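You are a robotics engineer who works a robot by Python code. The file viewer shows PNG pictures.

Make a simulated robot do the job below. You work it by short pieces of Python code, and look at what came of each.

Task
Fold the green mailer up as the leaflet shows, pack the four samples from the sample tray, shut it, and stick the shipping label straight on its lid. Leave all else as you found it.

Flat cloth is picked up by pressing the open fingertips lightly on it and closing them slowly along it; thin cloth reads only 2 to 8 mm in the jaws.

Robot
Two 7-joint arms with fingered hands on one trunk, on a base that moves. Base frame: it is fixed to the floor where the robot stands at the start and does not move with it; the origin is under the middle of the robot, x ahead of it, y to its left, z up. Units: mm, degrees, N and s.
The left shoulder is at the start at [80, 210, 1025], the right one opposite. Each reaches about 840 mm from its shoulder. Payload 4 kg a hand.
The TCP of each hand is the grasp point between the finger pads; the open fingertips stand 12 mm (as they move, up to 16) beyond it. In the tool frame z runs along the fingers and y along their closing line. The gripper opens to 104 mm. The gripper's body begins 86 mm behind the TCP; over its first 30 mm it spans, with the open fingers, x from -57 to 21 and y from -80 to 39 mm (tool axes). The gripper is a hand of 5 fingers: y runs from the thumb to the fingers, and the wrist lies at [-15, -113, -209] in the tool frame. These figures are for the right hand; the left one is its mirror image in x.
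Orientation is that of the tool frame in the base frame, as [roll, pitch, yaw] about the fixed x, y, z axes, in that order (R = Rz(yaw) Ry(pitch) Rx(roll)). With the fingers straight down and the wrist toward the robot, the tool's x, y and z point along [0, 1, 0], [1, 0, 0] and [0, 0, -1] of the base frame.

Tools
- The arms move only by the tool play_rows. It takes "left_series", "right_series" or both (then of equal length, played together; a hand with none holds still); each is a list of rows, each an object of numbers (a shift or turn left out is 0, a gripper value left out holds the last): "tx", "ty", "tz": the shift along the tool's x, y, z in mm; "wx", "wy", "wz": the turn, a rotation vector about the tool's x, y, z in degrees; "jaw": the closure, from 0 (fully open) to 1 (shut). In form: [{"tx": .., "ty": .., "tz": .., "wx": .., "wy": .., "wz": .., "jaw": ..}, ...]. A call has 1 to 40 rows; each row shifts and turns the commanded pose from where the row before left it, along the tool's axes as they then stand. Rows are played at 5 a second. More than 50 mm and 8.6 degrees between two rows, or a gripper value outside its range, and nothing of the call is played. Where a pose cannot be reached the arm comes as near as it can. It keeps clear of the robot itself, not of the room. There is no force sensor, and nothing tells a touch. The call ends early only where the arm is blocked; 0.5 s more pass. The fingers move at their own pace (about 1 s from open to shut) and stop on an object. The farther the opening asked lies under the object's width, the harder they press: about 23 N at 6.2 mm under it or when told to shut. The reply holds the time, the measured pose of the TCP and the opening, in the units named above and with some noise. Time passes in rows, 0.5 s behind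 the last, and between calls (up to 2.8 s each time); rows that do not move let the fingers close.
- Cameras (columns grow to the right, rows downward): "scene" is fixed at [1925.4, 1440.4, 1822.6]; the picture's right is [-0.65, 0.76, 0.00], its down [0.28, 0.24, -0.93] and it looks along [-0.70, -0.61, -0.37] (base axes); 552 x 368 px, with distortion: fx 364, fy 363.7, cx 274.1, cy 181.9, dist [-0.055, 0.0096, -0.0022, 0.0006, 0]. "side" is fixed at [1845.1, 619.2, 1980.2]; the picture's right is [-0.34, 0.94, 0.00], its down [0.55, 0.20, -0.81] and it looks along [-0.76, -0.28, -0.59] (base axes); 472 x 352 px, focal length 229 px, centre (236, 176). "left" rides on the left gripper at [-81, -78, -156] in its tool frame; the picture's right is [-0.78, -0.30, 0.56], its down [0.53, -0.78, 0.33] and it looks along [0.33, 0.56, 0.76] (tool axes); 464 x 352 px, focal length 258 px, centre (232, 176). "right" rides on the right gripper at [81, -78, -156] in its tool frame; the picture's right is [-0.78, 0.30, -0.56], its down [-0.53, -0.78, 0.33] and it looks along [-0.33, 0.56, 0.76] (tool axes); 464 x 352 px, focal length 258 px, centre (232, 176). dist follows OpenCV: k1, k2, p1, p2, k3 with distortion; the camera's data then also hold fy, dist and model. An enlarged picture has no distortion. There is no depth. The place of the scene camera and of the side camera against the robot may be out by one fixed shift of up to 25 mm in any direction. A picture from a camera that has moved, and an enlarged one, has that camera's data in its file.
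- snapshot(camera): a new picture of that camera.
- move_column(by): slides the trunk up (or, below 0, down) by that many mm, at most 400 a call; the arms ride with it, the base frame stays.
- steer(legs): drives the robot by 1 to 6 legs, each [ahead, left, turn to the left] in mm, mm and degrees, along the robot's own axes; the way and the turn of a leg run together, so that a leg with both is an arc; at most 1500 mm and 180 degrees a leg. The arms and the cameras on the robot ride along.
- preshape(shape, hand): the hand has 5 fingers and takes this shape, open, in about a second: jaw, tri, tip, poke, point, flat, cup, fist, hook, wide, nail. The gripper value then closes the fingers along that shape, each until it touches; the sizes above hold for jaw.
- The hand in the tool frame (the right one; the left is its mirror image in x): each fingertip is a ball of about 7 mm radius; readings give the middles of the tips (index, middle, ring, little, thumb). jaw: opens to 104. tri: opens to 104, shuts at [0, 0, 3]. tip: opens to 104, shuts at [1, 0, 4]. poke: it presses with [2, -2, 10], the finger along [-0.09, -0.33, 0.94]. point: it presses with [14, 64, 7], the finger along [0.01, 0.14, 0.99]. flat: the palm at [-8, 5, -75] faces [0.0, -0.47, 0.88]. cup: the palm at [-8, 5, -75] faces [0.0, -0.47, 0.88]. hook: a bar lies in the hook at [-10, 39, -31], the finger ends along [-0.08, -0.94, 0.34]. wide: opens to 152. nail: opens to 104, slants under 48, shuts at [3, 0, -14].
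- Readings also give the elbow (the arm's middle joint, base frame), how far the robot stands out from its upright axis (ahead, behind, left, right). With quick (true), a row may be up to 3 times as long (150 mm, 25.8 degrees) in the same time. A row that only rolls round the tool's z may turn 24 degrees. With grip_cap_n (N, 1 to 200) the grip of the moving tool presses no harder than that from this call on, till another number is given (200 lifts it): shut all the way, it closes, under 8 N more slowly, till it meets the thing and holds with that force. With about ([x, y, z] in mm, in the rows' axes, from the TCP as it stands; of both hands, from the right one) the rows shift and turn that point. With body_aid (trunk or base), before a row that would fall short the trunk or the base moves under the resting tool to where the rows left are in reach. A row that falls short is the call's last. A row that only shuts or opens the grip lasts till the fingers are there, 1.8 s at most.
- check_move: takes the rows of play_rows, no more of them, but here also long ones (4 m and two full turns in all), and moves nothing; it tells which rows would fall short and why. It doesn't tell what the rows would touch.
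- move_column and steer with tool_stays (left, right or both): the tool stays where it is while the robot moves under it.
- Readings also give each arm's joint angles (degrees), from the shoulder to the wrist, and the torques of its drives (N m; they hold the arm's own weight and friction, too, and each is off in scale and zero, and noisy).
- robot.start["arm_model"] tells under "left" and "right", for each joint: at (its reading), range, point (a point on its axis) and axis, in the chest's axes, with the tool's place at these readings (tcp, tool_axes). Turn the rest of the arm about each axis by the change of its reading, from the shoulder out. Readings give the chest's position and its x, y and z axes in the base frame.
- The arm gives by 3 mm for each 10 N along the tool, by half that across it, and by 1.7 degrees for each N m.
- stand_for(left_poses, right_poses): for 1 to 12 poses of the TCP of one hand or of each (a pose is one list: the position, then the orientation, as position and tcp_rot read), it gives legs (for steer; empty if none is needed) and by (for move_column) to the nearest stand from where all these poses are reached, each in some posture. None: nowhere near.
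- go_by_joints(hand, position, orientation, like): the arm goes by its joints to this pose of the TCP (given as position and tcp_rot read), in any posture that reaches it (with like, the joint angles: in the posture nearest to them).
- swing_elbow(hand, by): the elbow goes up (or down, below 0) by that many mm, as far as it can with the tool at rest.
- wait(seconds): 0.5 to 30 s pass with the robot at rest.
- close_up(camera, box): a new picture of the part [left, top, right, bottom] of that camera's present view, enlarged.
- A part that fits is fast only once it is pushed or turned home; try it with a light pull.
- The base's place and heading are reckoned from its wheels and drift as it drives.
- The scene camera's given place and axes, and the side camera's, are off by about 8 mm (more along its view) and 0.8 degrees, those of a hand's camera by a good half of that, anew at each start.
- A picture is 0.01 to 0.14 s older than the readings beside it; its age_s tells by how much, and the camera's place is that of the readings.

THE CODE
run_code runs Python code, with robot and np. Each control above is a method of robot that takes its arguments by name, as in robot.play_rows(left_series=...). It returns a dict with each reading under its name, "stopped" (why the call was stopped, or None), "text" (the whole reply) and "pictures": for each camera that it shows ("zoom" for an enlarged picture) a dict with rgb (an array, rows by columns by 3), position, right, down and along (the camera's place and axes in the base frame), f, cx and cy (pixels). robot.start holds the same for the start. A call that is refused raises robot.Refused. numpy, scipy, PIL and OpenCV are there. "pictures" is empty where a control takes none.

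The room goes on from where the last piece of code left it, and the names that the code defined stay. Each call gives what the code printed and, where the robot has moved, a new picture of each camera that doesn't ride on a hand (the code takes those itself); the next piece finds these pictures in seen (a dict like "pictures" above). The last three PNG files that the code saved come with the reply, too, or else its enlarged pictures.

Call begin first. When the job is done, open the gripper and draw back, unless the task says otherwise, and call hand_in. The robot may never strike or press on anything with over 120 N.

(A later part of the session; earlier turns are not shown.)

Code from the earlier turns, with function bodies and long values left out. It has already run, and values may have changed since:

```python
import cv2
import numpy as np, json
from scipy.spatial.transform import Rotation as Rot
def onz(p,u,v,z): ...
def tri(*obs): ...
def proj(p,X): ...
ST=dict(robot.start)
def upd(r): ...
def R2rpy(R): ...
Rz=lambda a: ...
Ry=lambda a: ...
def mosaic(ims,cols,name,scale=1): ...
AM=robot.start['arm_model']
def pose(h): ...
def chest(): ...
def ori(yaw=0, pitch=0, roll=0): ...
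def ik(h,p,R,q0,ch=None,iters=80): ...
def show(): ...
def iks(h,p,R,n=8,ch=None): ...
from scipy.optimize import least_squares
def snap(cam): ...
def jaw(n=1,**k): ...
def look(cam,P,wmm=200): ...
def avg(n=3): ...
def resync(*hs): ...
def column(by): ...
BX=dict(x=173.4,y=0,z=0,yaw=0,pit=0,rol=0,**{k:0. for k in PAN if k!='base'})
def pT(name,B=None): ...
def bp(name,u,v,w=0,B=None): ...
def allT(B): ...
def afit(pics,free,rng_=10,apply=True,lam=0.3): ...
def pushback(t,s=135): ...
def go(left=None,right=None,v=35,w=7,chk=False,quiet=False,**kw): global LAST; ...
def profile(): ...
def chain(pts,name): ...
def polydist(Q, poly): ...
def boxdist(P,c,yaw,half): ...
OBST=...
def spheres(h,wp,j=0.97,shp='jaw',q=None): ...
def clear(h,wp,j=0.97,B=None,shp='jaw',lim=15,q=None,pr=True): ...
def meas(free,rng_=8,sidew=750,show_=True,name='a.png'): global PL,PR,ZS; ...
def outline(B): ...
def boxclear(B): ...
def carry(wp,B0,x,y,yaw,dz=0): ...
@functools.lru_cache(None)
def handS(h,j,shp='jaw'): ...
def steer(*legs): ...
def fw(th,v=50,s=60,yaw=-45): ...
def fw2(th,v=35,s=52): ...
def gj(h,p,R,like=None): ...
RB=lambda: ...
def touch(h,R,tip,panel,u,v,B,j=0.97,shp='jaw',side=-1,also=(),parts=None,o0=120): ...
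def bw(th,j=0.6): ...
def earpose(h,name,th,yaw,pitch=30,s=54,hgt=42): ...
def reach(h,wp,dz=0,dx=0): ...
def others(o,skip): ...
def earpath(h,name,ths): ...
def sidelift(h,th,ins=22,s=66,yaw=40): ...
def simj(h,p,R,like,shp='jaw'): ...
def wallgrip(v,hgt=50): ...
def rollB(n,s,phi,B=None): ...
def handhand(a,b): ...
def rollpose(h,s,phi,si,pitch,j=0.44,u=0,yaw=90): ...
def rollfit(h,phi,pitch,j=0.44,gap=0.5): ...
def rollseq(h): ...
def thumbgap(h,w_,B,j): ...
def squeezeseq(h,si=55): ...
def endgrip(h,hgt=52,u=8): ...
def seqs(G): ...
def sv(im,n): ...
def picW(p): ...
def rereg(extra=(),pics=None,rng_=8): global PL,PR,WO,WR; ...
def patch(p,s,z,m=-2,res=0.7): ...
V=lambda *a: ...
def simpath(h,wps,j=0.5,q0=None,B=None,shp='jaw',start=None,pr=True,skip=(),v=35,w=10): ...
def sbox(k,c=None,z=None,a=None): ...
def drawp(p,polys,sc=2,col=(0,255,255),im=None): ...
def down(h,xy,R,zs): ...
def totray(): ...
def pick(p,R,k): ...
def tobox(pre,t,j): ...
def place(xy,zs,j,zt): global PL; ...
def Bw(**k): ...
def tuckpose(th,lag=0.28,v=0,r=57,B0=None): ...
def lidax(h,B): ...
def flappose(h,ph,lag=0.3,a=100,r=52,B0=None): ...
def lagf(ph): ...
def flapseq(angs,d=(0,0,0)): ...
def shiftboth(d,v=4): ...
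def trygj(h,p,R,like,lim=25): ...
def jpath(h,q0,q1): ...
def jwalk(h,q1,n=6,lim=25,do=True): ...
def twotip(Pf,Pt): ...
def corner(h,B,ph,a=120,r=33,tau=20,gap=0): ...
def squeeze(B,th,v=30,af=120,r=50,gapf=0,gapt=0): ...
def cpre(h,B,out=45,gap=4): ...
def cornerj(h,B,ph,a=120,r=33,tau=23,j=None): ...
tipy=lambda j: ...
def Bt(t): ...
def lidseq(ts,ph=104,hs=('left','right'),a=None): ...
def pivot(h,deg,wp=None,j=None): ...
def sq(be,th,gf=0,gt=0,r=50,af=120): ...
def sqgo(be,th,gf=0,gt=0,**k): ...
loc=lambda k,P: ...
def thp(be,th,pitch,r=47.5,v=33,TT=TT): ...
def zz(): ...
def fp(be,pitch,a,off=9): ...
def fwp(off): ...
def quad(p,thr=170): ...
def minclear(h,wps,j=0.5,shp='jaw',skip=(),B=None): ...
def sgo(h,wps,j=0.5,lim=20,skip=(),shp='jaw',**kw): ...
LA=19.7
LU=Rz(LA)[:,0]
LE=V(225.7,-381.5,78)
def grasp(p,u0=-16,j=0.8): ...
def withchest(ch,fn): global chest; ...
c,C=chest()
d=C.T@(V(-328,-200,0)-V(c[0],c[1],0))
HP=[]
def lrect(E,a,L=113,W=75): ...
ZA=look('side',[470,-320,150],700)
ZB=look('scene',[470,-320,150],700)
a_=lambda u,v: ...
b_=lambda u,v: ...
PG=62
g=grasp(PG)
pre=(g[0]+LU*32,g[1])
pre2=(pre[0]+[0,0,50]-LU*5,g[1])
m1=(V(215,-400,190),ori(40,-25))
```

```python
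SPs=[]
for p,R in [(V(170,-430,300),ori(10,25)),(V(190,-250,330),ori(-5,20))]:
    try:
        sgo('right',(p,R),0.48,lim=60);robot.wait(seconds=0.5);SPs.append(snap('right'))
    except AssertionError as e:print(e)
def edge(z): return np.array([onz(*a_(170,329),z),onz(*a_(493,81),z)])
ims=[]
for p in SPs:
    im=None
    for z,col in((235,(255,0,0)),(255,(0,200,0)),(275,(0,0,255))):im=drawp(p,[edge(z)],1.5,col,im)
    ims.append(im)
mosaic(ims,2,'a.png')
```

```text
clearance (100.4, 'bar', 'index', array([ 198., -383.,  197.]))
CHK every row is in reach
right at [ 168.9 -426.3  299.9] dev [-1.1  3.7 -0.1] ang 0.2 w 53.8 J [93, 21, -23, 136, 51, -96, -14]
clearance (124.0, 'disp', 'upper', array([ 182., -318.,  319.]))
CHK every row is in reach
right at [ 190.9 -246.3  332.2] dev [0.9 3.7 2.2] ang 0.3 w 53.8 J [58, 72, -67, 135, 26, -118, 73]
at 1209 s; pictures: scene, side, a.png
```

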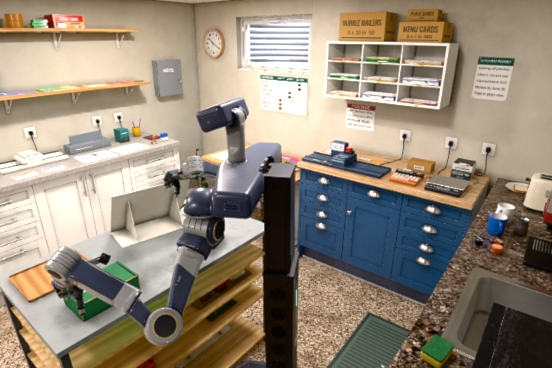

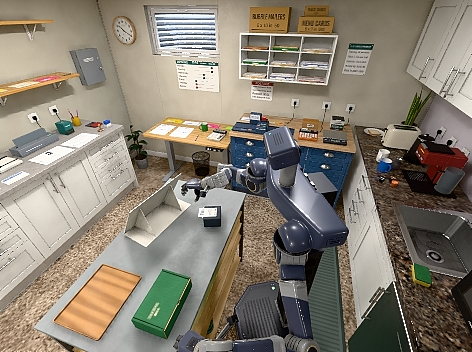

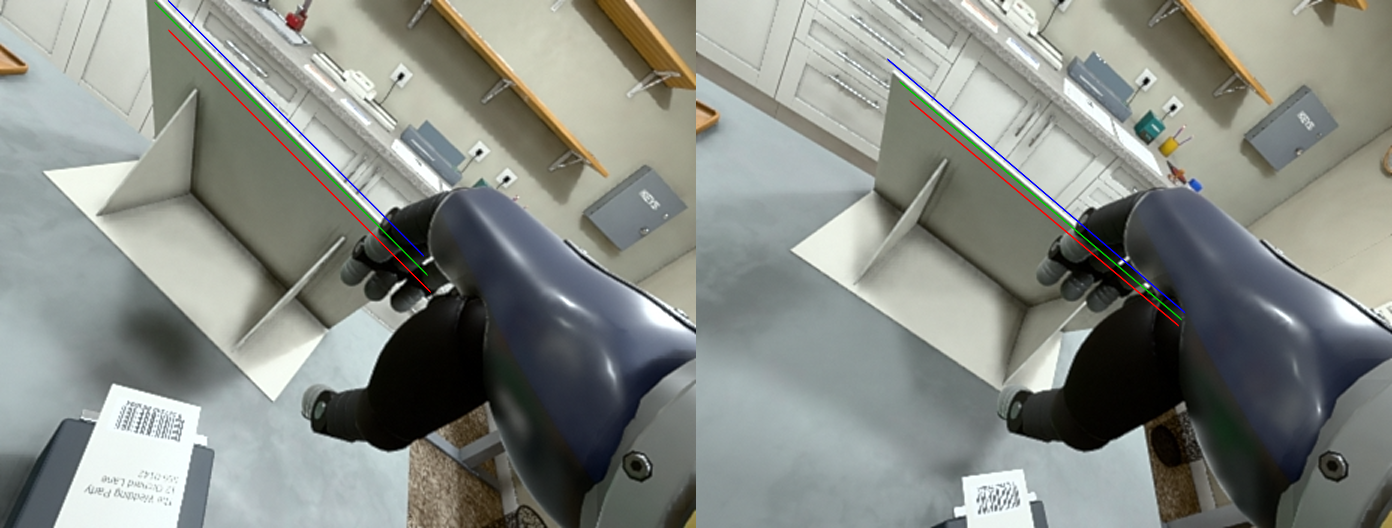

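```python
OBST['stand']=([507.9,-321.7,134],-12.1,[75,215,134])
def gpose(p,u0,dz=0): R=ori(LA,-p);return (LE+LU*u0+[0,0,dz]-R@V(0,-1,7),R)
m0=(V(180,-370,250),ori(35,0));m1=(V(215,-385,180),ori(30,-28));pre2=gpose(47,10,50);pre=gpose(48,12);g=gpose(58,-15)
print(minclear('right',[m0,m1,pre2,pre],0.74));clear('right',pre,0.74,lim=100);clear('right',g,0.74,lim=100)
sgo('right',[m0,m1],0.48,lim=40);jaw(right=0.74)
sgo('right',[pre2],0.74,lim=30,v=20)
robot.wait(seconds=0.5);PR=snap('right');sv(drawp(PR,[lrect(LE,LA)]),'a.png');sv(look('side',[300,-370,170],520)['rgb'],'b.png')
```

```text
(20.4, 'bar', 'thumb', array([ 243., -375.,   82.]))
    right [ 242.5 -375.5   81.9] {'table': (53.5, 'middle'), 'disp': (27.6, 'thumb'), 'standb': (91.4, 'ring'), 'stand': (62.6, 'wrist'), 'bar': (20.4, 'thumb')}
    right [ 217.7 -384.4   80.9] {'table': (48.0, 'middle'), 'disp': (11.3, 'thumb'), 'stand': (48.1, 'wrist'), 'bar': (9.3, 'thumb')}
clearance (81.6, 'bar', 'index', array([ 215., -385.,  180.]))
CHK every row is in reach
right at [ 212.8 -383.4  183.5] dev [-2.2  1.6  3.5] ang 0.3 w 53.8 J [82, 72, -78, 95, 72, -93, 7]
right w 26.0 tips [[5.7, 19.6, 3.6], [-10.8, 21.2, 3.6], [-27.1, 21.5, 0.5], [-42.7, 23.4, -12.2], [-0.5, -20.4, 2.8]]
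clearance (52.5, 'bar', 'middle', array([ 241., -376.,  132.]))
CHK every row is in reach
right at [ 239.2 -373.6  132.7] dev [-1.3  2.6  0.7] ang 0.5 w 27.4 J [64, 73, -83, 67, 73, -99, 11]
at 1215 s; pictures: scene, side, a.png, b.png
```

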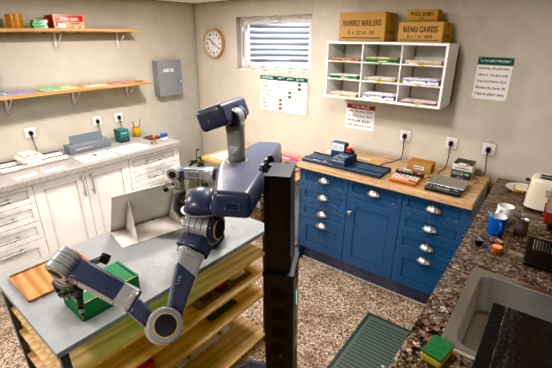

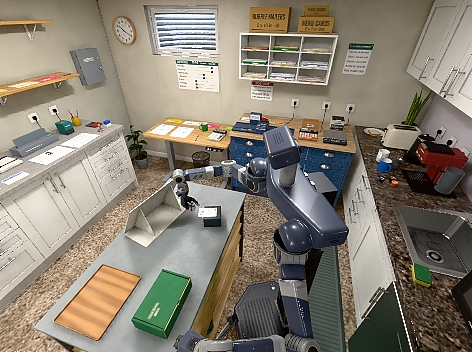

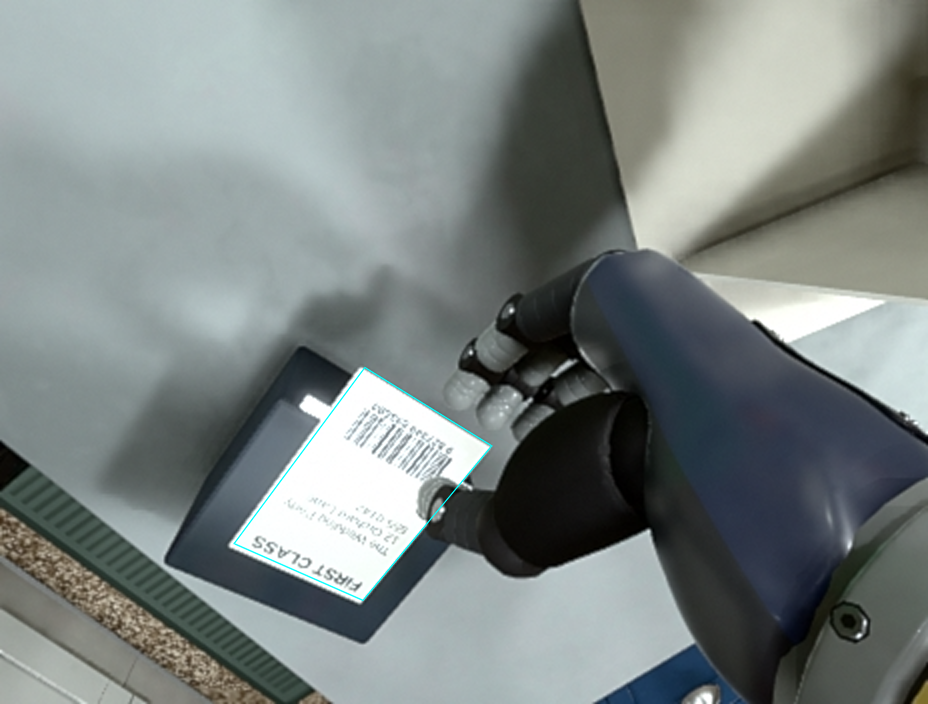

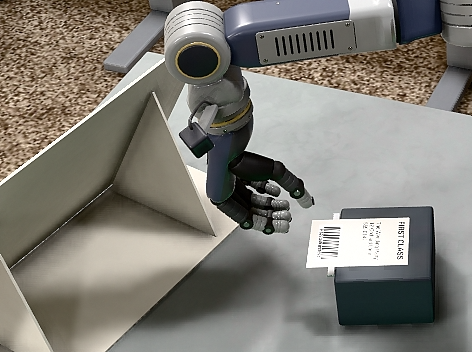

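```python
sgo('right',[pre],0.74,lim=15,v=12)
Z0=look('side',[225,-380,85],200)
sgo('right',[gpose(53,-3),g],0.74,lim=6,v=6,w=3)
robot.wait(seconds=0.5);PR=snap('right');Z1=look('side',[225,-380,85],200);Z2=look('right',LE-LU*20,150);Z3=look('scene',[215,-380,85],260)
print(avg(3)['right'][0]-g[0])
mosaic([cv2.resize(z['rgb'],(696,528),interpolation=cv2.INTER_CUBIC) for z in(Z0,Z1,Z2)]+[drawp(PR,[lrect(LE,LA)],1.5)],2,'a.png');sv(look('side',[300,-370,170],520)['rgb'],'b.png')
```

```text
clearance (20.4, 'bar', 'thumb', array([ 243., -375.,   82.]))
CHK every row is in reach
right at [ 242.2 -373.4   82. ] dev [-0.4  2.1  0.1] ang 0.2 w 27.4 J [62, 68, -84, 62, 70, -94, 8]
clearance (9.3, 'bar', 'thumb', array([ 218., -384.,   81.]))
CHK every row is in reach
right at [ 215.9 -382.3   81.8] dev [-1.8  2.   0.9] ang 0.3 w 27.4 J [59, 68, -87, 56, 73, -100, 7]
[-1.6  2.   1. ]
at 1220 s; pictures: scene, side, a.png, b.png
```

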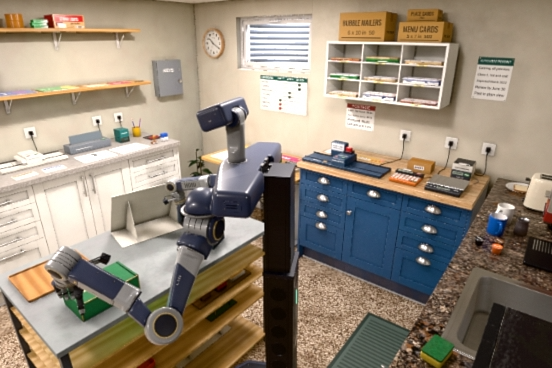

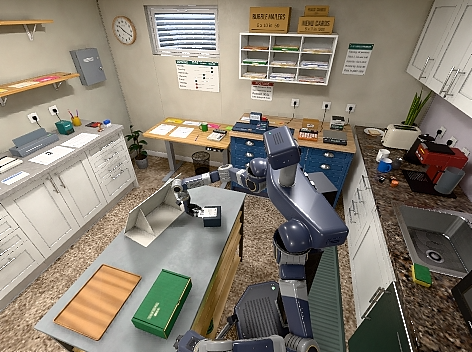

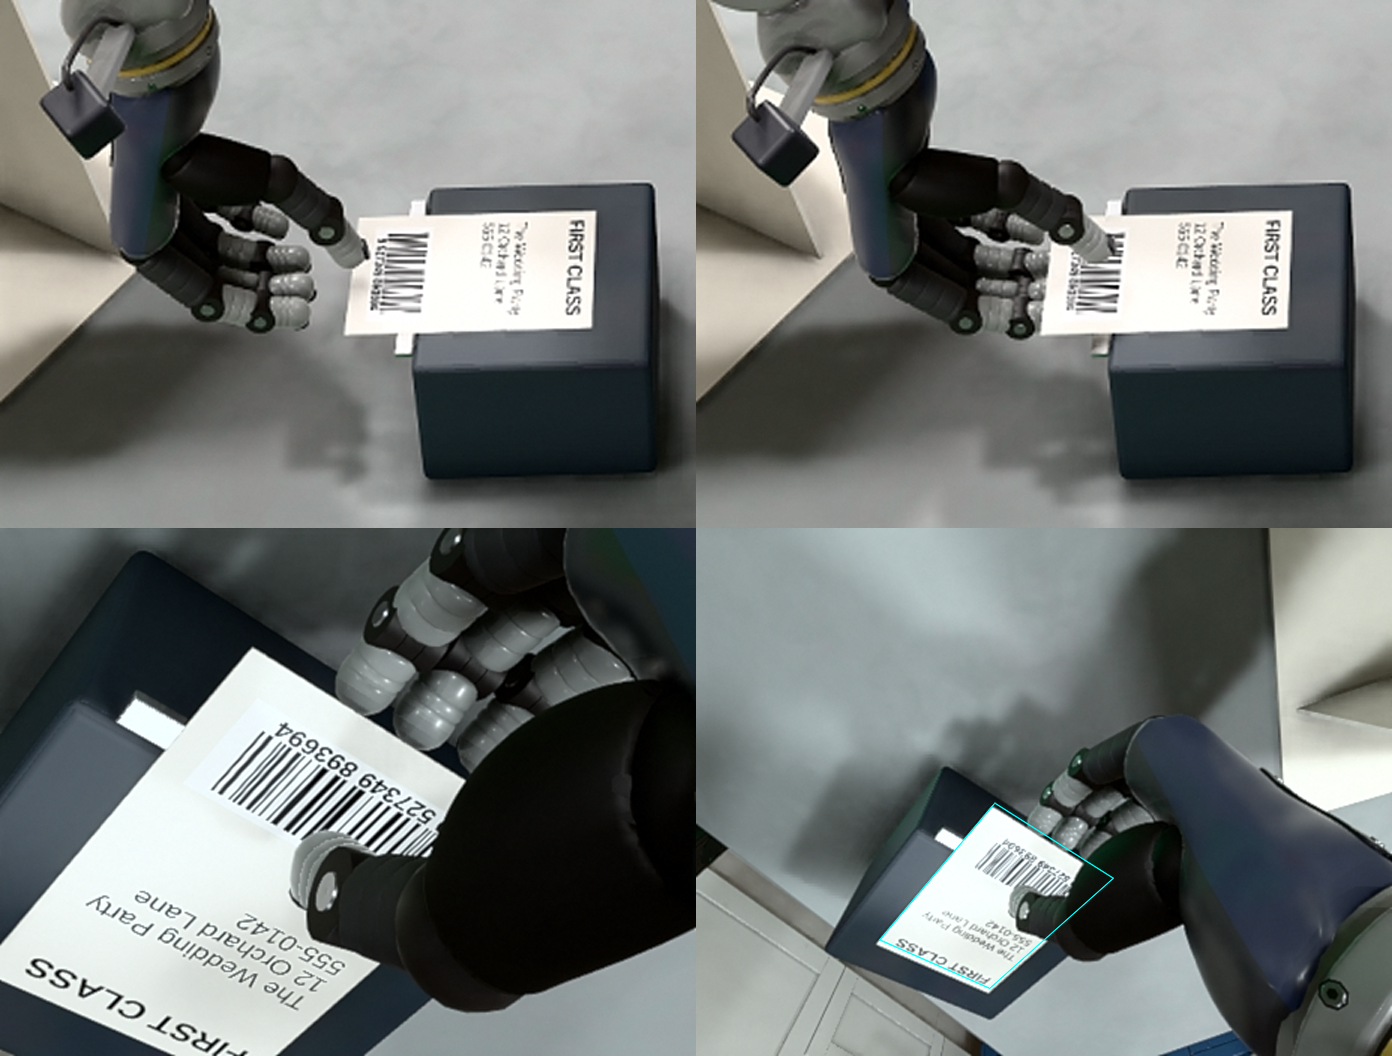

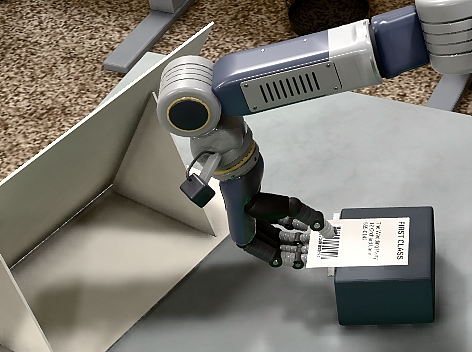

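```python
g=gpose(58,-17,0.5);go(right=g,v=3)
Zs=[]
for j in(0.86,0.93,1.0):
    jaw(right=j,cap=7);Zs+=[look('side',[200,-390,85],200),look('right',LE-LU*30,170)]
print(ST['right_joint torques'])
mosaic([cv2.resize(z['rgb'],(600,455),interpolation=cv2.INTER_CUBIC) for z in Zs],2,'a.png')
```

```text
right at [ 215.  -382.2   81.6] dev [-0.8  2.8  0.2] ang 0.3 w 27.4 J [60, 68, -87, 57, 73, -101, 7]
right w 14.3 tips [[6.1, 14.0, 4.4], [-10.7, 13.8, 4.0], [-26.9, 15.0, 1.0], [-42.3, 16.4, -12.3], [0.3, -14.0, 3.1]]
right w 10.3 tips [[5.1, 9.9, 2.4], [-11.4, 11.8, 2.7], [-26.7, 9.3, 0.6], [-42.2, 11.5, -12.1], [0.5, -6.4, 0.5]]
right w 6.3 tips [[6.6, 8.2, 2.5], [-11.0, 8.7, 3.8], [-28.6, 9.1, 0.0], [-42.2, 11.5, -12.1], [0.7, -6.9, 2.1]]
[0.34, 17.5, 4.03, 1.82, -0.03, -0.45, 0.06]
at 1224 s; pictures: scene, side, a.png
```

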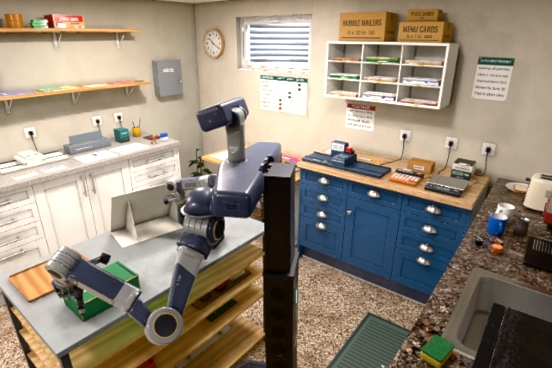

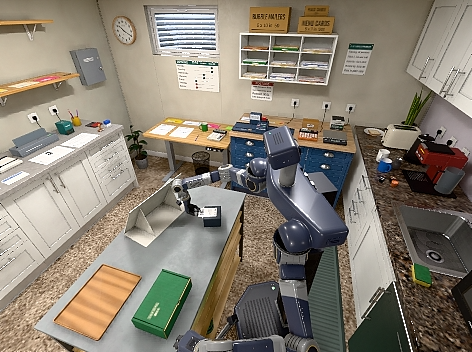

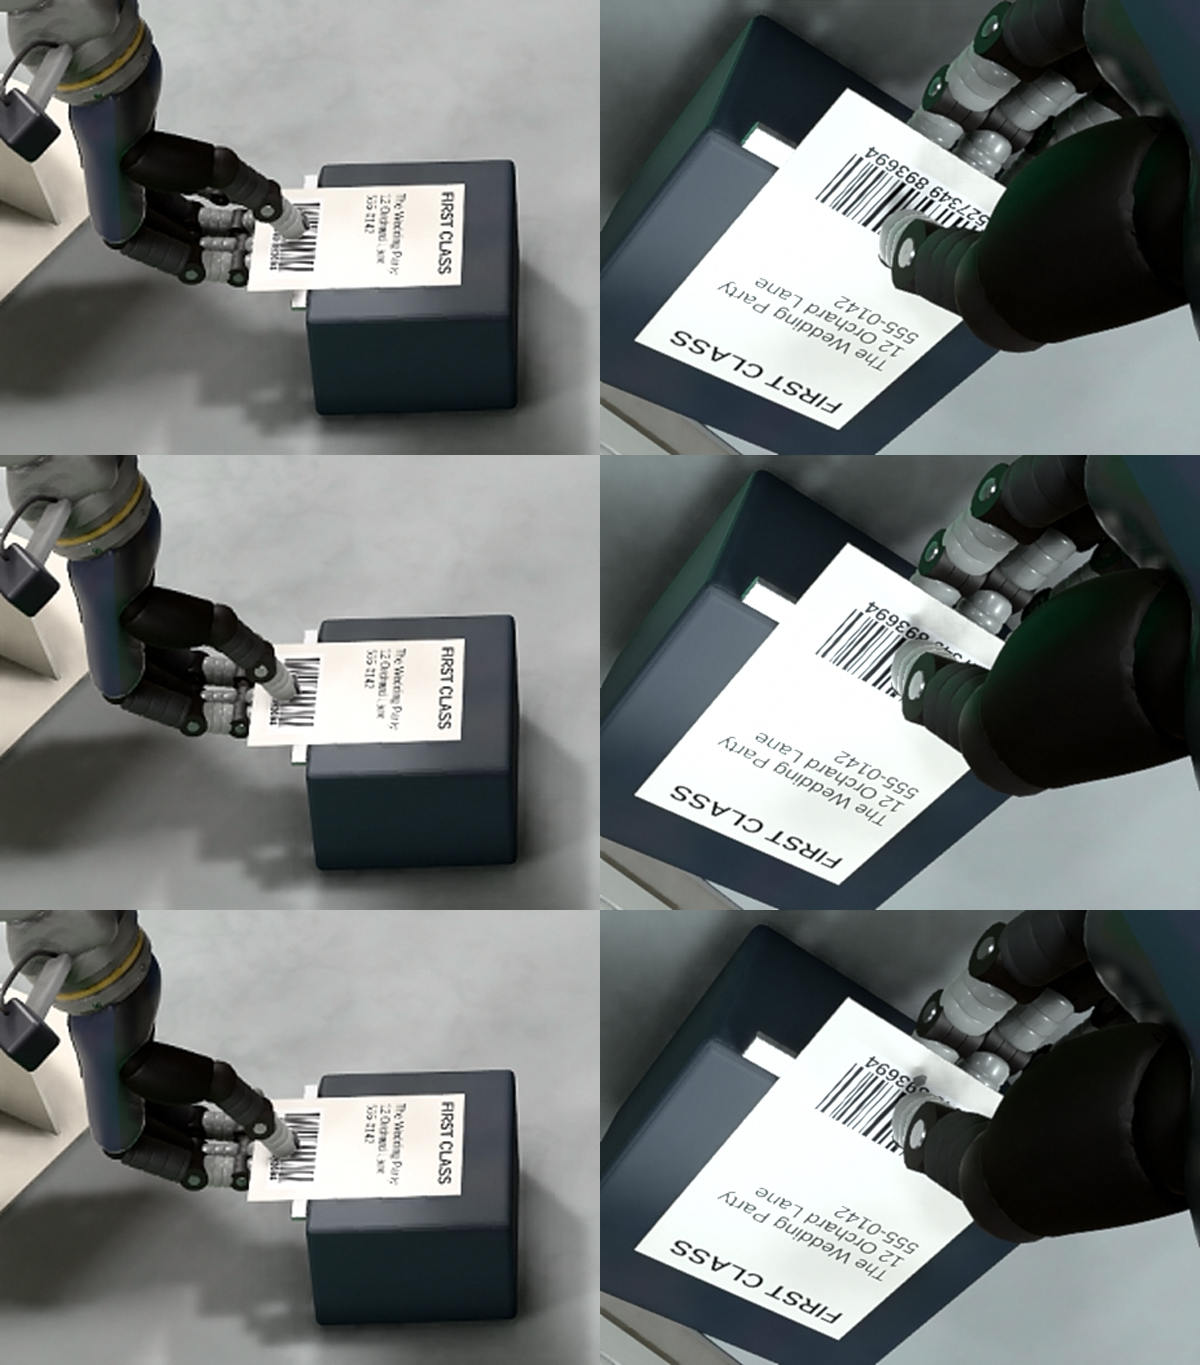

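```python
Zs=[]
for dz in(4,10):
    go(right=gpose(58,-17+dz*0.2,0.5+dz),v=2);print(ST['right_joint torques'],ST['right_fingertips']);Zs+=[look('side',[200,-390,85],200),look('right',LE-LU*30,170)]
mosaic([cv2.resize(z['rgb'],(600,455),interpolation=cv2.INTER_CUBIC) for z in Zs],2,'a.png')
```

```text
right at [ 214.6 -383.6   86.2] dev [-2.   1.2  0.8] ang 0.5 w 2.5 J [60, 69, -87, 57, 73, -101, 7]
[0.79, 17.93, 4.22, 2.53, -0.08, -0.33, -0.03] [[4.7, 7.4, 4.0], [-11.4, 8.1, 2.5], [-28.4, 7.6, 0.0], [-41.2, 9.8, -11.8], [0.7, -6.9, 2.1]]
right at [ 215.7 -381.3   91. ] dev [-2.   3.1 -0.4] ang 0.4 w 2.5 J [60, 69, -86, 58, 73, -102, 8]
[0.75, 18.05, 4.73, 2.41, -0.01, -0.43, 0.07] [[5.9, 8.1, 3.6], [-11.2, 8.2, 3.2], [-28.4, 7.6, 0.0], [-41.2, 9.8, -11.8], [0.2, -5.6, 1.9]]
at 1226 s; pictures: scene, side, a.png
```

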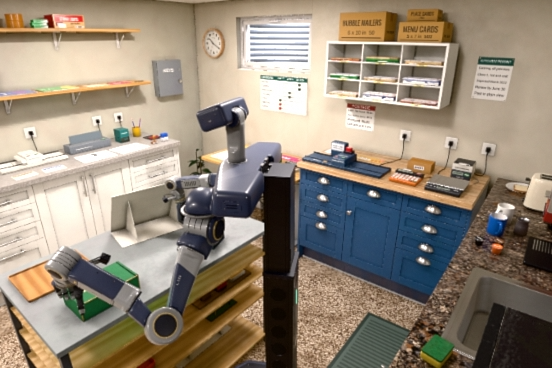

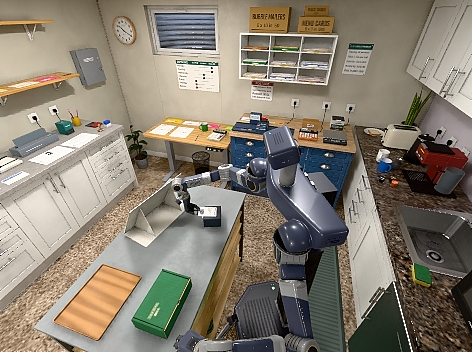

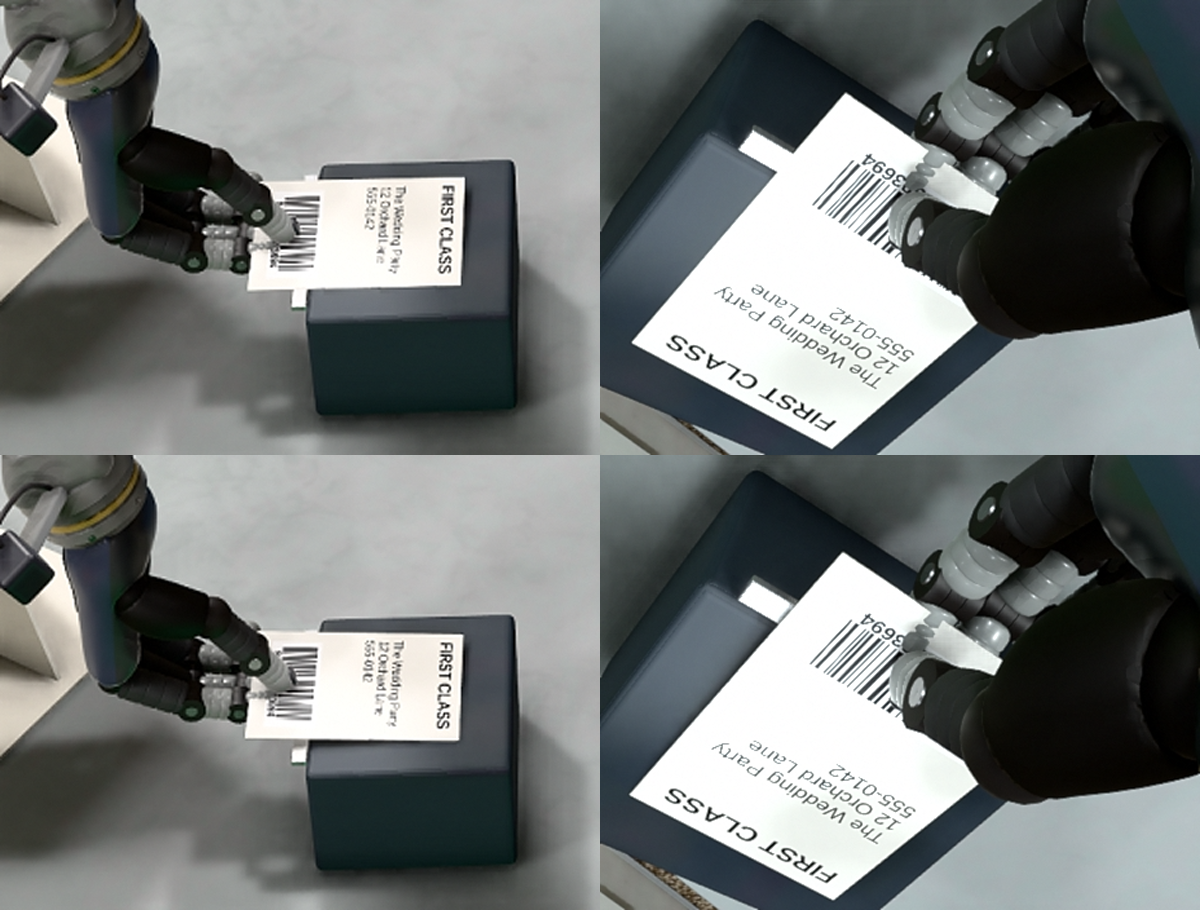

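```python
Zs=[]
for dz in(30,60):
    go(right=gpose(58,-17,0.5+dz),v=4);robot.wait(seconds=0.5);print(ST['right_grip_width'],ST['right_fingertips']);Zs+=[look('side',[190,-395,80+dz*.7],220),look('right',LE-LU*45+[0,0,dz],190)]
mosaic([cv2.resize(z['rgb'],(600,455),interpolation=cv2.INTER_CUBIC) for z in Zs],2,'a.png')
```

```text
right at [ 213.7 -382.9  111.9] dev [-2.1  2.1  0.5] ang 0.4 w 2.8 J [60, 71, -85, 60, 74, -104, 9]
2.8 [[5.9, 7.2, 3.0], [-11.2, 8.2, 3.2], [-28.4, 7.6, 0.0], [-41.2, 9.8, -11.8], [0.2, -5.6, 1.9]]
right at [ 213.7 -381.3  142. ] dev [-2.1  3.7  0.6] ang 0.4 w 3.1 J [61, 74, -84, 63, 77, -107, 10]
3.1 [[5.9, 7.2, 3.0], [-11.2, 8.2, 3.2], [-28.4, 7.6, 0.0], [-41.2, 9.8, -11.8], [0.2, -5.6, 1.9]]
at 1231 s; pictures: scene, side, a.png
```

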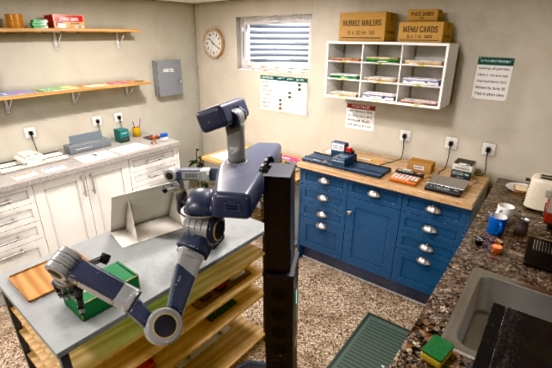

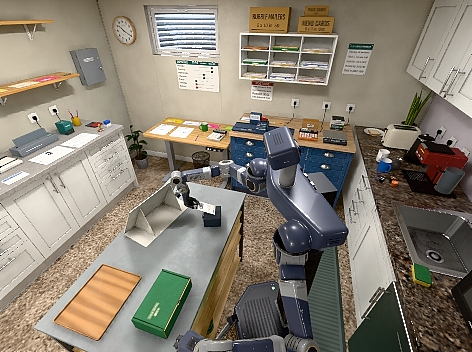

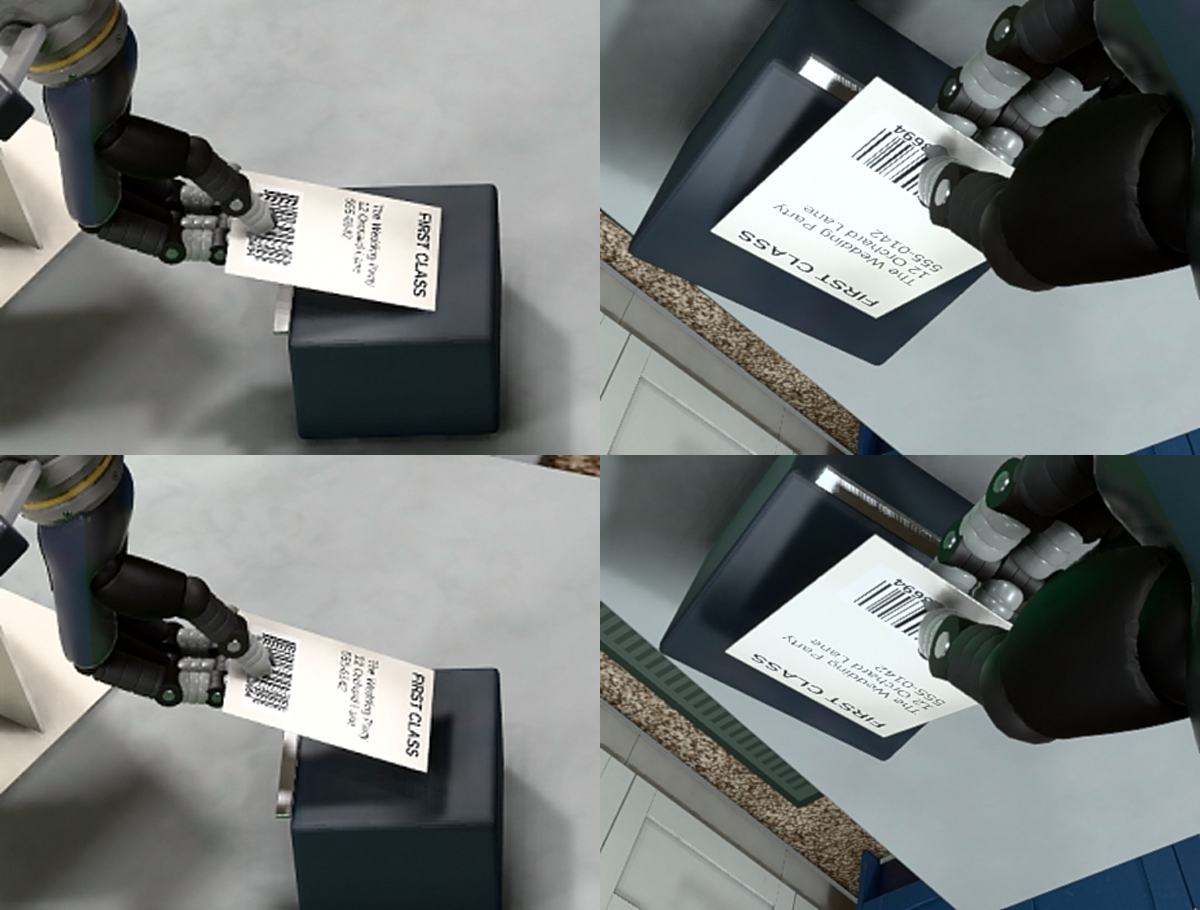

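```python
LL,LW=113.,75.
LCN={'A':V(-LL,LW/2,0),'B':V(0,LW/2,0),'C':V(0,-LW/2,0),'D':V(-LL,-LW/2,0)}
def lfit(obs,P0,R0,lines=()):
    # obs: (pic,corner,u,v); lines: (pic,c1,c2,u,v)
    def mk(x):return P0+x[:3],Rot.from_rotvec(np.radians(x[3:6])).as_matrix()@R0
    def r(x):
        P,R=mk(x);o=[]
        for p,k,u,v in obs:
            Q=P+R@LCN[k];o.extend((proj(p,Q)[0]-[u,v])*((Q-p['position'])@p['along'])/p['f'])
        for p,k1,k2,u,v in lines:
            a,b=proj(p,[P+R@LCN[k1],P+R@LCN[k2]]);n=np.array([b[1]-a[1],a[0]-b[0]]);n/=np.linalg.norm(n);o.append(n@(np.array([u,v])-a)*((P-p['position'])@p['along'])/p['f'])
        return np.r_[o,x*0.01]
    s=least_squares(r,np.zeros(6));print('res',np.round(s.fun[:-6],1));return mk(s.x)
Zr=Zs[3];k_=464/600
p,R=pose('right')
PLb,RLb=lfit([(Zr,'A',126*k_,198*k_),(Zr,'B',275*k_,80*k_),(Zr,'D',285*k_,281*k_)],LE+[0,0,65],Rz(LA)@Ry(-28),[(Zr,'B','C',405*k_,172*k_),(Zr,'D','C',380*k_,245*k_)])
HLp,HLR=R.T@(PLb-p),R.T@RLb;print(PLb,R2rpy(RLb),HLp,np.round(HLR,2))
sv(np.hstack([drawp(z,[np.array([PLb+RLb@c for c in LCN.values()])],1.5,(255,0,0)) for z in (Zs[2],Zs[3])]),'a.png')
def labelgoal(al,dz=0,dv=20,B=None):
    # label with its top edge on the lid, barcode end raised by al degrees
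    B=B or BX;T=pT('lid',B);yawl=B['yaw'];Rl=Rz(yawl)@Ry(-al)
    edge=bp('lid',-157.2-19.5,dv,-2.0-dz,B)
    P=edge-Rl@V(-LL,0,0);Rh=Rl@HLR.T;return (P-Rh@HLp,Rh),(P,Rl)
gw,gl=labelgoal(18);print(gw[0],np.round(gw[1],2));clear('right',gw,0.97,lim=20)
pin=(bp('lid',-157.2-28,20,-20),RB()@ori(-86))
for hd in(0,20,35):
  for xc,yc,zc in((-350,150,480),(-350,250,480),(-350,100,430),(-400,250,430),(-330,50,480)):
    ch=(V(xc,yc,zc),Rz(hd));o=withchest(ch,lambda:iks('right',*gw,n=14,ch=ch));ol=ik('left',*pin,[30,70,-60,50,90,-80,-60],ch)
    print(hd,xc,yc,zc,'L',round(ol[1]),round(ol[2]),'R',[(np.round(q).astype(int).tolist(),round(m)) for q,m,e in sorted(o,key=lambda x:-x[1])[:3]])
```

```text
res [ 0.3 -0.2 -0.5  0.6 -0.5  0.1 -1.   0.4]
[ 221.8 -381.2  143. ] [ -0.5 -24.2  18.9] [-2.6  3.2 -7. ] [[-0.   1.   0. ]
 [ 0.1  0.  -1. ]
 [-1.  -0.  -0.1]]
[107.2 142.  119.5] [[ 0.  -0.4  0.9]
 [-1.  -0.   0. ]
 [ 0.  -0.9 -0.4]]
    right [107.2 142.  119.5] {'front': (9.0, 'middle'), 'lid': (12.2, 'middle'), 'tuck': (13.2, 'middle')}
0 -350 150 480 L 0 47 R [([8, 77, -115, 98, -136, 73, 105], 28), ([-38, 14, -4, 98, -17, -91, -142], 24), ([-21, 15, -25, 98, -13, -92, -137], 23)]
0 -350 250 480 L 0 41 R [([38, 61, -111, 109, 28, -78, -98], 36), ([-85, 72, 118, 109, 136, 50, -44], 22), ([-78, 83, 125, 109, -44, -41, 124], 22)]
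0 -350 100 430 L 0 42 R [([-1, 84, -110, 95, -126, 77, 105], 37), ([1, 76, -102, 94, 47, -84, -81], 31), ([-3, 42, -67, 94, 13, -101, -110], 14)]
0 -400 250 430 L 0 24 R [([34, 71, -102, 105, 42, -77, -103], 38), ([-74, 83, 111, 105, -58, -50, 135], 33), ([-76, 77, 106, 105, 124, 56, -40], 31)]
0 -330 50 480 L 0 43 R [([-13, 78, -112, 84, -128, 75, 109], 35), ([-9, 66, -99, 84, 39, -84, -80], 31), ([-15, 38, -62, 84, 7, -95, -106], 20)]
20 -350 150 480 L 0 13 R [([40, 63, -115, 113, 29, -86, -76], 29), ([77, -39, -75, 113, 138, 72, 7], 26), ([25, -1, -50, 113, -20, -92, -140], 23)]
20 -350 250 480 L 285 0 R [([-74, -27, 53, 123, 1, -87, -133], 24), ([67, 67, -126, 123, 22, -77, -86], 21), ([-67, 77, 130, 123, -28, -50, 117], 17)]
20 -350 100 430 L 0 28 R [([24, 79, -110, 110, 47, -87, -67], 28), ([-88, 25, 67, 110, 141, 94, 25], 19), ([-89, 81, 111, 110, 110, 46, -9], 18)]
20 -400 250 430 L 398 0 R [([64, 75, -113, 120, 38, -76, -94], 27), ([-60, 81, 116, 120, -45, -55, 123], 27), ([-67, 65, 108, 120, 138, 67, -43], 26)]
20 -330 50 480 L 0 33 R [([10, 77, -116, 99, -133, 81, 122], 31), ([14, 68, -109, 99, 40, -88, -65], 27), ([81, -31, -102, 99, -47, -81, -148], 24)]
35 -350 150 480 L 334 0 R [([-3, -13, -6, 123, -20, -89, -141], 24), ([-59, -18, 40, 123, -11, -93, -126], 22), ([-82, 66, 126, 123, 141, 51, -24], 21)]
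35 -350 250 480 L 107 0 R [([89, -42, -40, 130, -14, -70, 153], 17), ([-52, -44, 42, 130, 5, -79, -124], 17), ([-54, 70, 138, 130, -15, -59, 109], 9)]
35 -350 100 430 L 302 0 R [([43, 80, -116, 122, 44, -88, -58], 25), ([42, 83, -118, 122, -135, 86, 124], 25), ([85, -41, -80, 122, 131, 81, 10], 22)]
35 -400 250 430 L 466 0 R [([86, 86, -124, 129, 34, -67, -85], 18), ([87, 86, -124, 129, -146, 67, 95], 18), ([-48, 70, 117, 129, 146, 68, -61], 18)]
35 -330 50 480 L 20 2 R [([77, -40, -78, 110, 129, 74, 26], 26), ([32, 70, -117, 110, 38, -90, -55], 25), ([73, -16, -91, 110, -37, -91, -137], 24)]
at 1231 s; pictures: a.png
```

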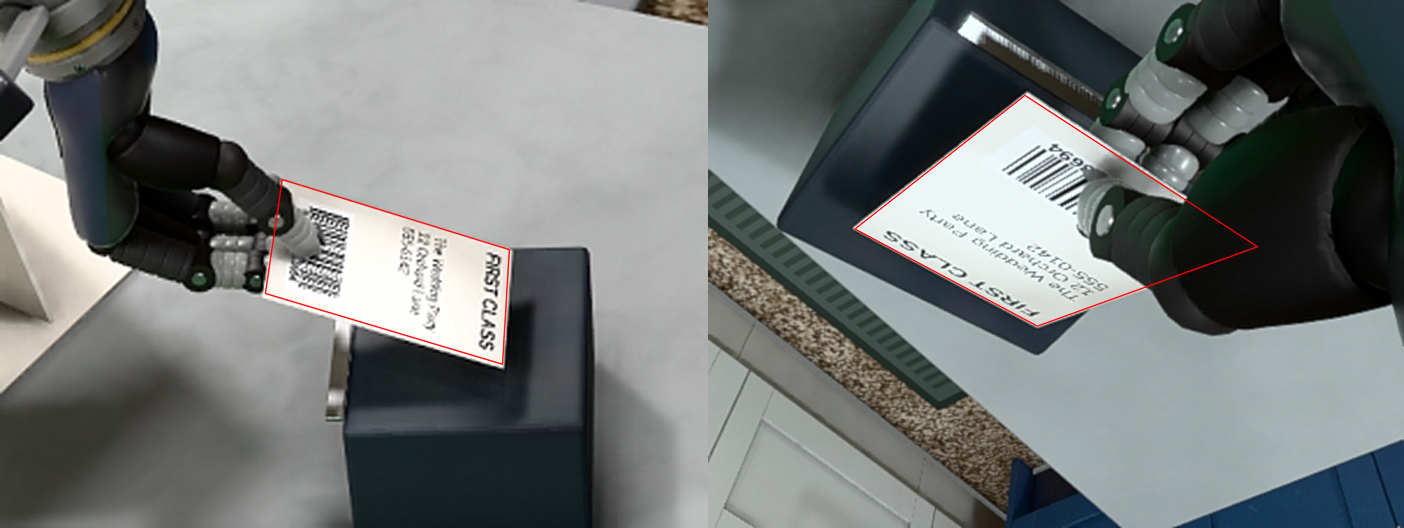

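```python
show()
print(OBST)
print(BX)
print(HLp,HLR,LCN)
```

```text
<lambda> ()
left [-116.4  340.   235.5] y [0.96, -0.27, -0.01] z [-0.01, 0.0, -1.0] w 73.6 J [77.1, 57.7, -52.3, 93.5, 80.6, -96.2, -40.6] elb [-449.9  248.5  277.3]
right [ 213.7 -381.3  142. ] y [0.5, 0.17, -0.85] z [-0.8, -0.28, -0.53] w 3.1 J [61.3, 74.1, -84.5, 62.7, 77.1, -107.4, 10.2] elb [  58.7 -527.8  360.9]
base [1068.1, 625.9, -56.5] chestW [-321.5 -198.1  447.9] t 1230.1
{'table': ([330, -185, -25], 0, [330, 600, 25]), 'disp': ([144.3, -410.7, 38.5], 19.7, [54, 57.5, 38.5]), 'tray': ([478, 232, 7], 0, [130, 155, 8]), 'standb': ([490, -315, 2], -12, [102, 215, 3]), 'stand': ([507.9, -321.7, 134], -12.1, [75, 215, 134]), 'bar': (array([ 198.9, -391.1,   75.5]), 19.7, [4, 50, 2])}
{'x': np.float64(150.055), 'y': np.float64(164.80375000000004), 'z': np.float64(-0.5249999999999999), 'yaw': np.float64(-179.625), 'pit': np.float64(0.105), 'rol': 0, 'front': 90, 'back': np.float64(89.86875), 'lid': 92.5, 'tuck': 88, 'efP': 90, 'ebP': 90, 'dP': 90, 'sP': 90, 'rP': 90, 'iP': 90, 'efM': 90, 'ebM': 90, 'dM': 90, 'sM': 90, 'rM': 90, 'iM': 90}
[-2.6  3.2 -7. ] [[-0.   1.   0. ]
 [ 0.1  0.  -1. ]
 [-1.  -0.  -0.1]] {'A': array([-113. ,   37.5,    0. ]), 'B': array([ 0. , 37.5,  0. ]), 'C': array([  0. , -37.5,   0. ]), 'D': array([-113. ,  -37.5,    0. ])}
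at 1231 s; pictures: none, as the robot has not moved
```

```python
from PIL import Image
ims=[robot.snapshot(camera=c)['pictures'][c]['rgb'] for c in ['scene','side','left','right']]
H=max(i.shape[0] for i in ims)
def pad(i,h,w):
    o=np.zeros((h,w,3),np.uint8); o[:i.shape[0],:i.shape[1]]=i; return o
M=np.vstack([np.hstack([pad(ims[0],368,552),pad(ims[1],368,552)]),np.hstack([pad(ims[2],368,552),pad(ims[3],368,552)])])
Image.fromarray(M).save('all.png')
```

```text
at 1231 s; pictures: all.png
```

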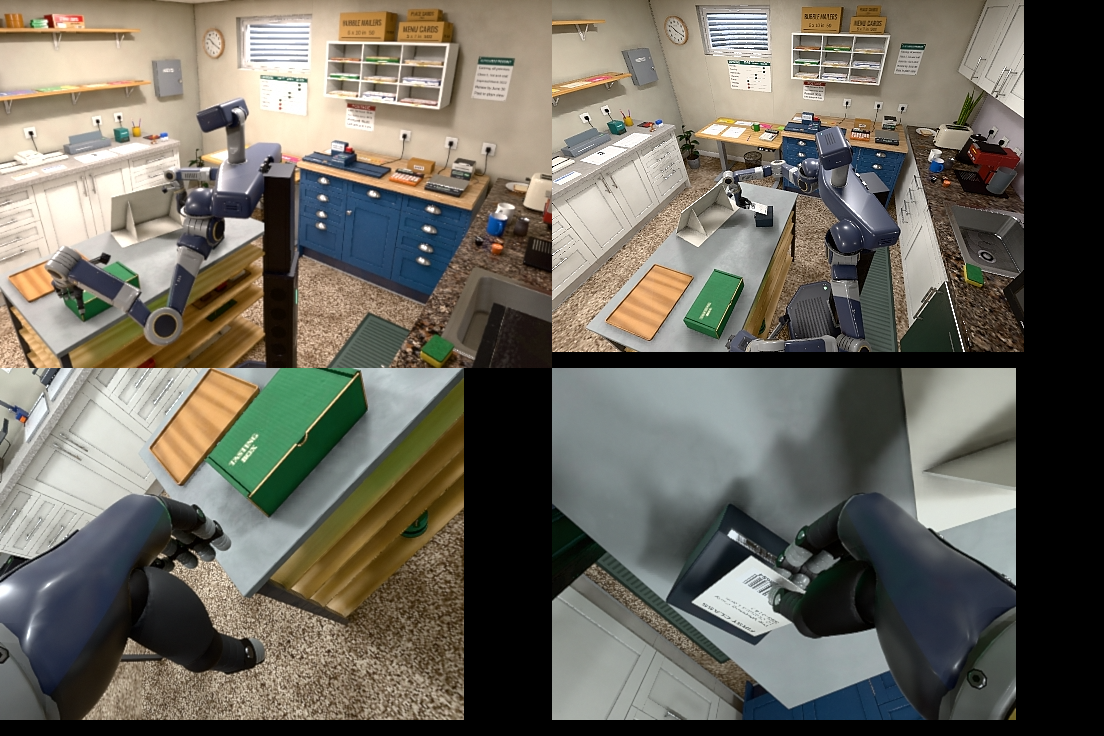

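```python
resync('left')
wps=[(V(190,-370,210),ori(19.7,-58)),(V(130,-280,280),ori(30,-45)),(V(90,-220,290),ori(70,-25)),(V(70,-200,290),ori(120,-20)),(V(70,-180,290),ori(170,-30)),(V(70,-160,290),ori(205,-45))]
simpath('right',wps,j=1.0)
print(minclear('right',wps,1.0))
print(AM['right']['range'])
print(go(right=wps,chk=True))
```

```text
resync left [ 0.2  0.1 -0.7] 0.0
   [ 190. -370.  210.] [63, 94, -101, 72, 103, -100, 17] err 0.0 marg 15 {}
   [ 130. -280.  280.] [64, 102, -87, 97, 106, -98, 33] err 0.0 marg 16 {}
   [  90. -220.  290.] [63, 97, -74, 115, 100, -89, 12] err 0.0 marg 19 {}
   [  70. -200.  290.] [59, 94, -73, 114, 110, -89, -34] err 0.0 marg 26 {}
   [  70. -180.  290.] [47, 101, -77, 113, 111, -95, -72] err 0.0 marg 20 {}
   [  70. -160.  290.] [45, 103, -76, 125, 99, -93, -96] err 0.0 marg 20 {}
(67.9, 'bar', 'middle', array([ 207., -380.,  164.]))
[[-107.0, 107.0], [-66.0, 124.0], [-147.0, 147.0], [2.0, 147.0], [-164.0, 164.0], [-115.0, 115.0], [-172.0, 172.0]]
CHK every row is in reach
True
at 1233 s; pictures: scene, side
```

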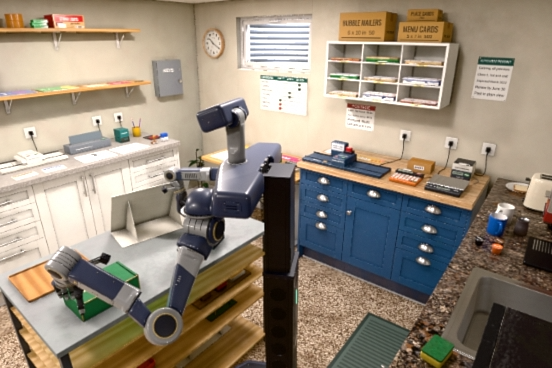

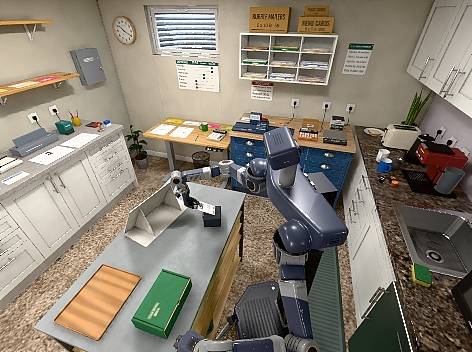

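```python
go(right=wps[:4],v=22,w=5)
PR=snap('right');ZS=look('side',pose('right')[0],700)
mosaic([PR,ZS],2,'a.png',1.4)
```

```text
right at [  66.8 -195.7  290.8] dev [-3.2  4.3  0.8] ang 0.5 w 0.2 J [57, 90, -70, 114, 107, -94, -32]
at 1239 s; pictures: scene, side, a.png
```

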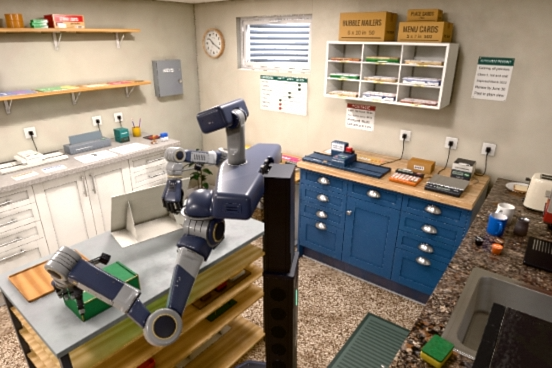

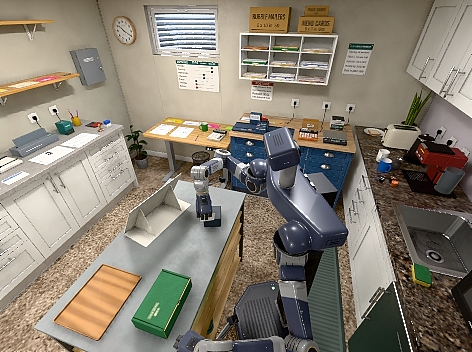

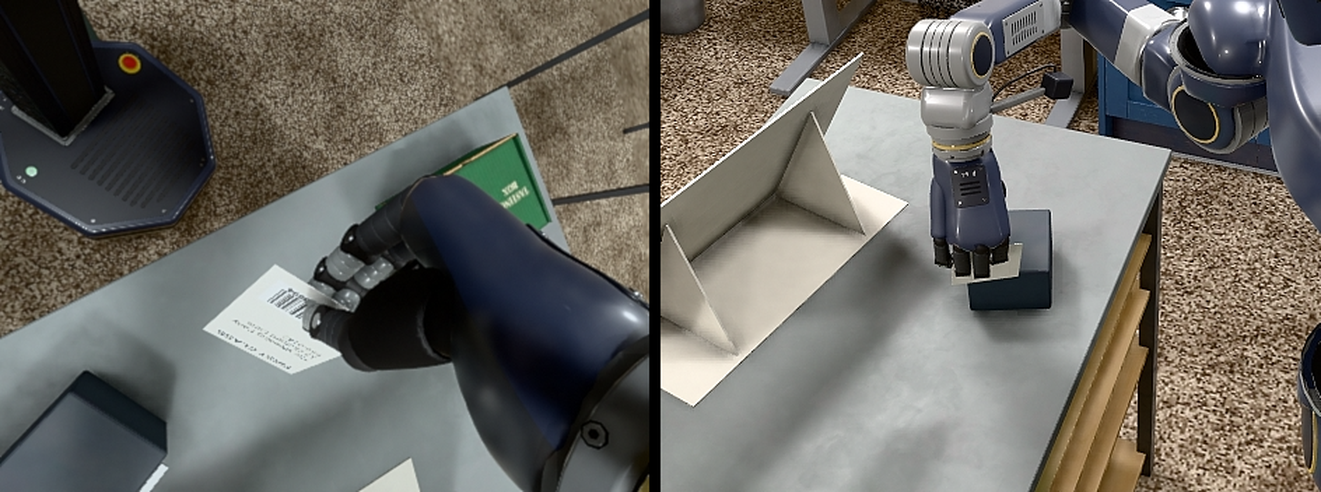

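```python
def labelnow():
    p,R=pose('right');return p+R@HLp,R@HLR
def lpoly(P,R):return np.array([P+R@LCN[k] for k in 'ABCD'])
P,R=labelnow()
Z1=look('right',P+R@V(-55,0,0),190);Z2=look('side',P+R@V(-55,0,0),260);Z3=look('scene',P+R@V(-55,0,0),300);Z4=look('left',P+R@V(-55,0,0),300)
mosaic([drawp(z,[lpoly(P,R)],1.4) for z in(Z1,Z2,Z3,Z4)],2,'a.png')
upd(robot.wait(seconds=0.5));print(ST['right_grip_width'],ST['right_fingertips'])
```

```text
0.5 [[5.6, 5.8, 3.6], [-11.2, 8.2, 3.2], [-27.7, 8.3, -0.5], [-41.2, 9.8, -11.8], [-0.9, -5.0, 1.9]]
at 1240 s; pictures: scene, side, a.png
```

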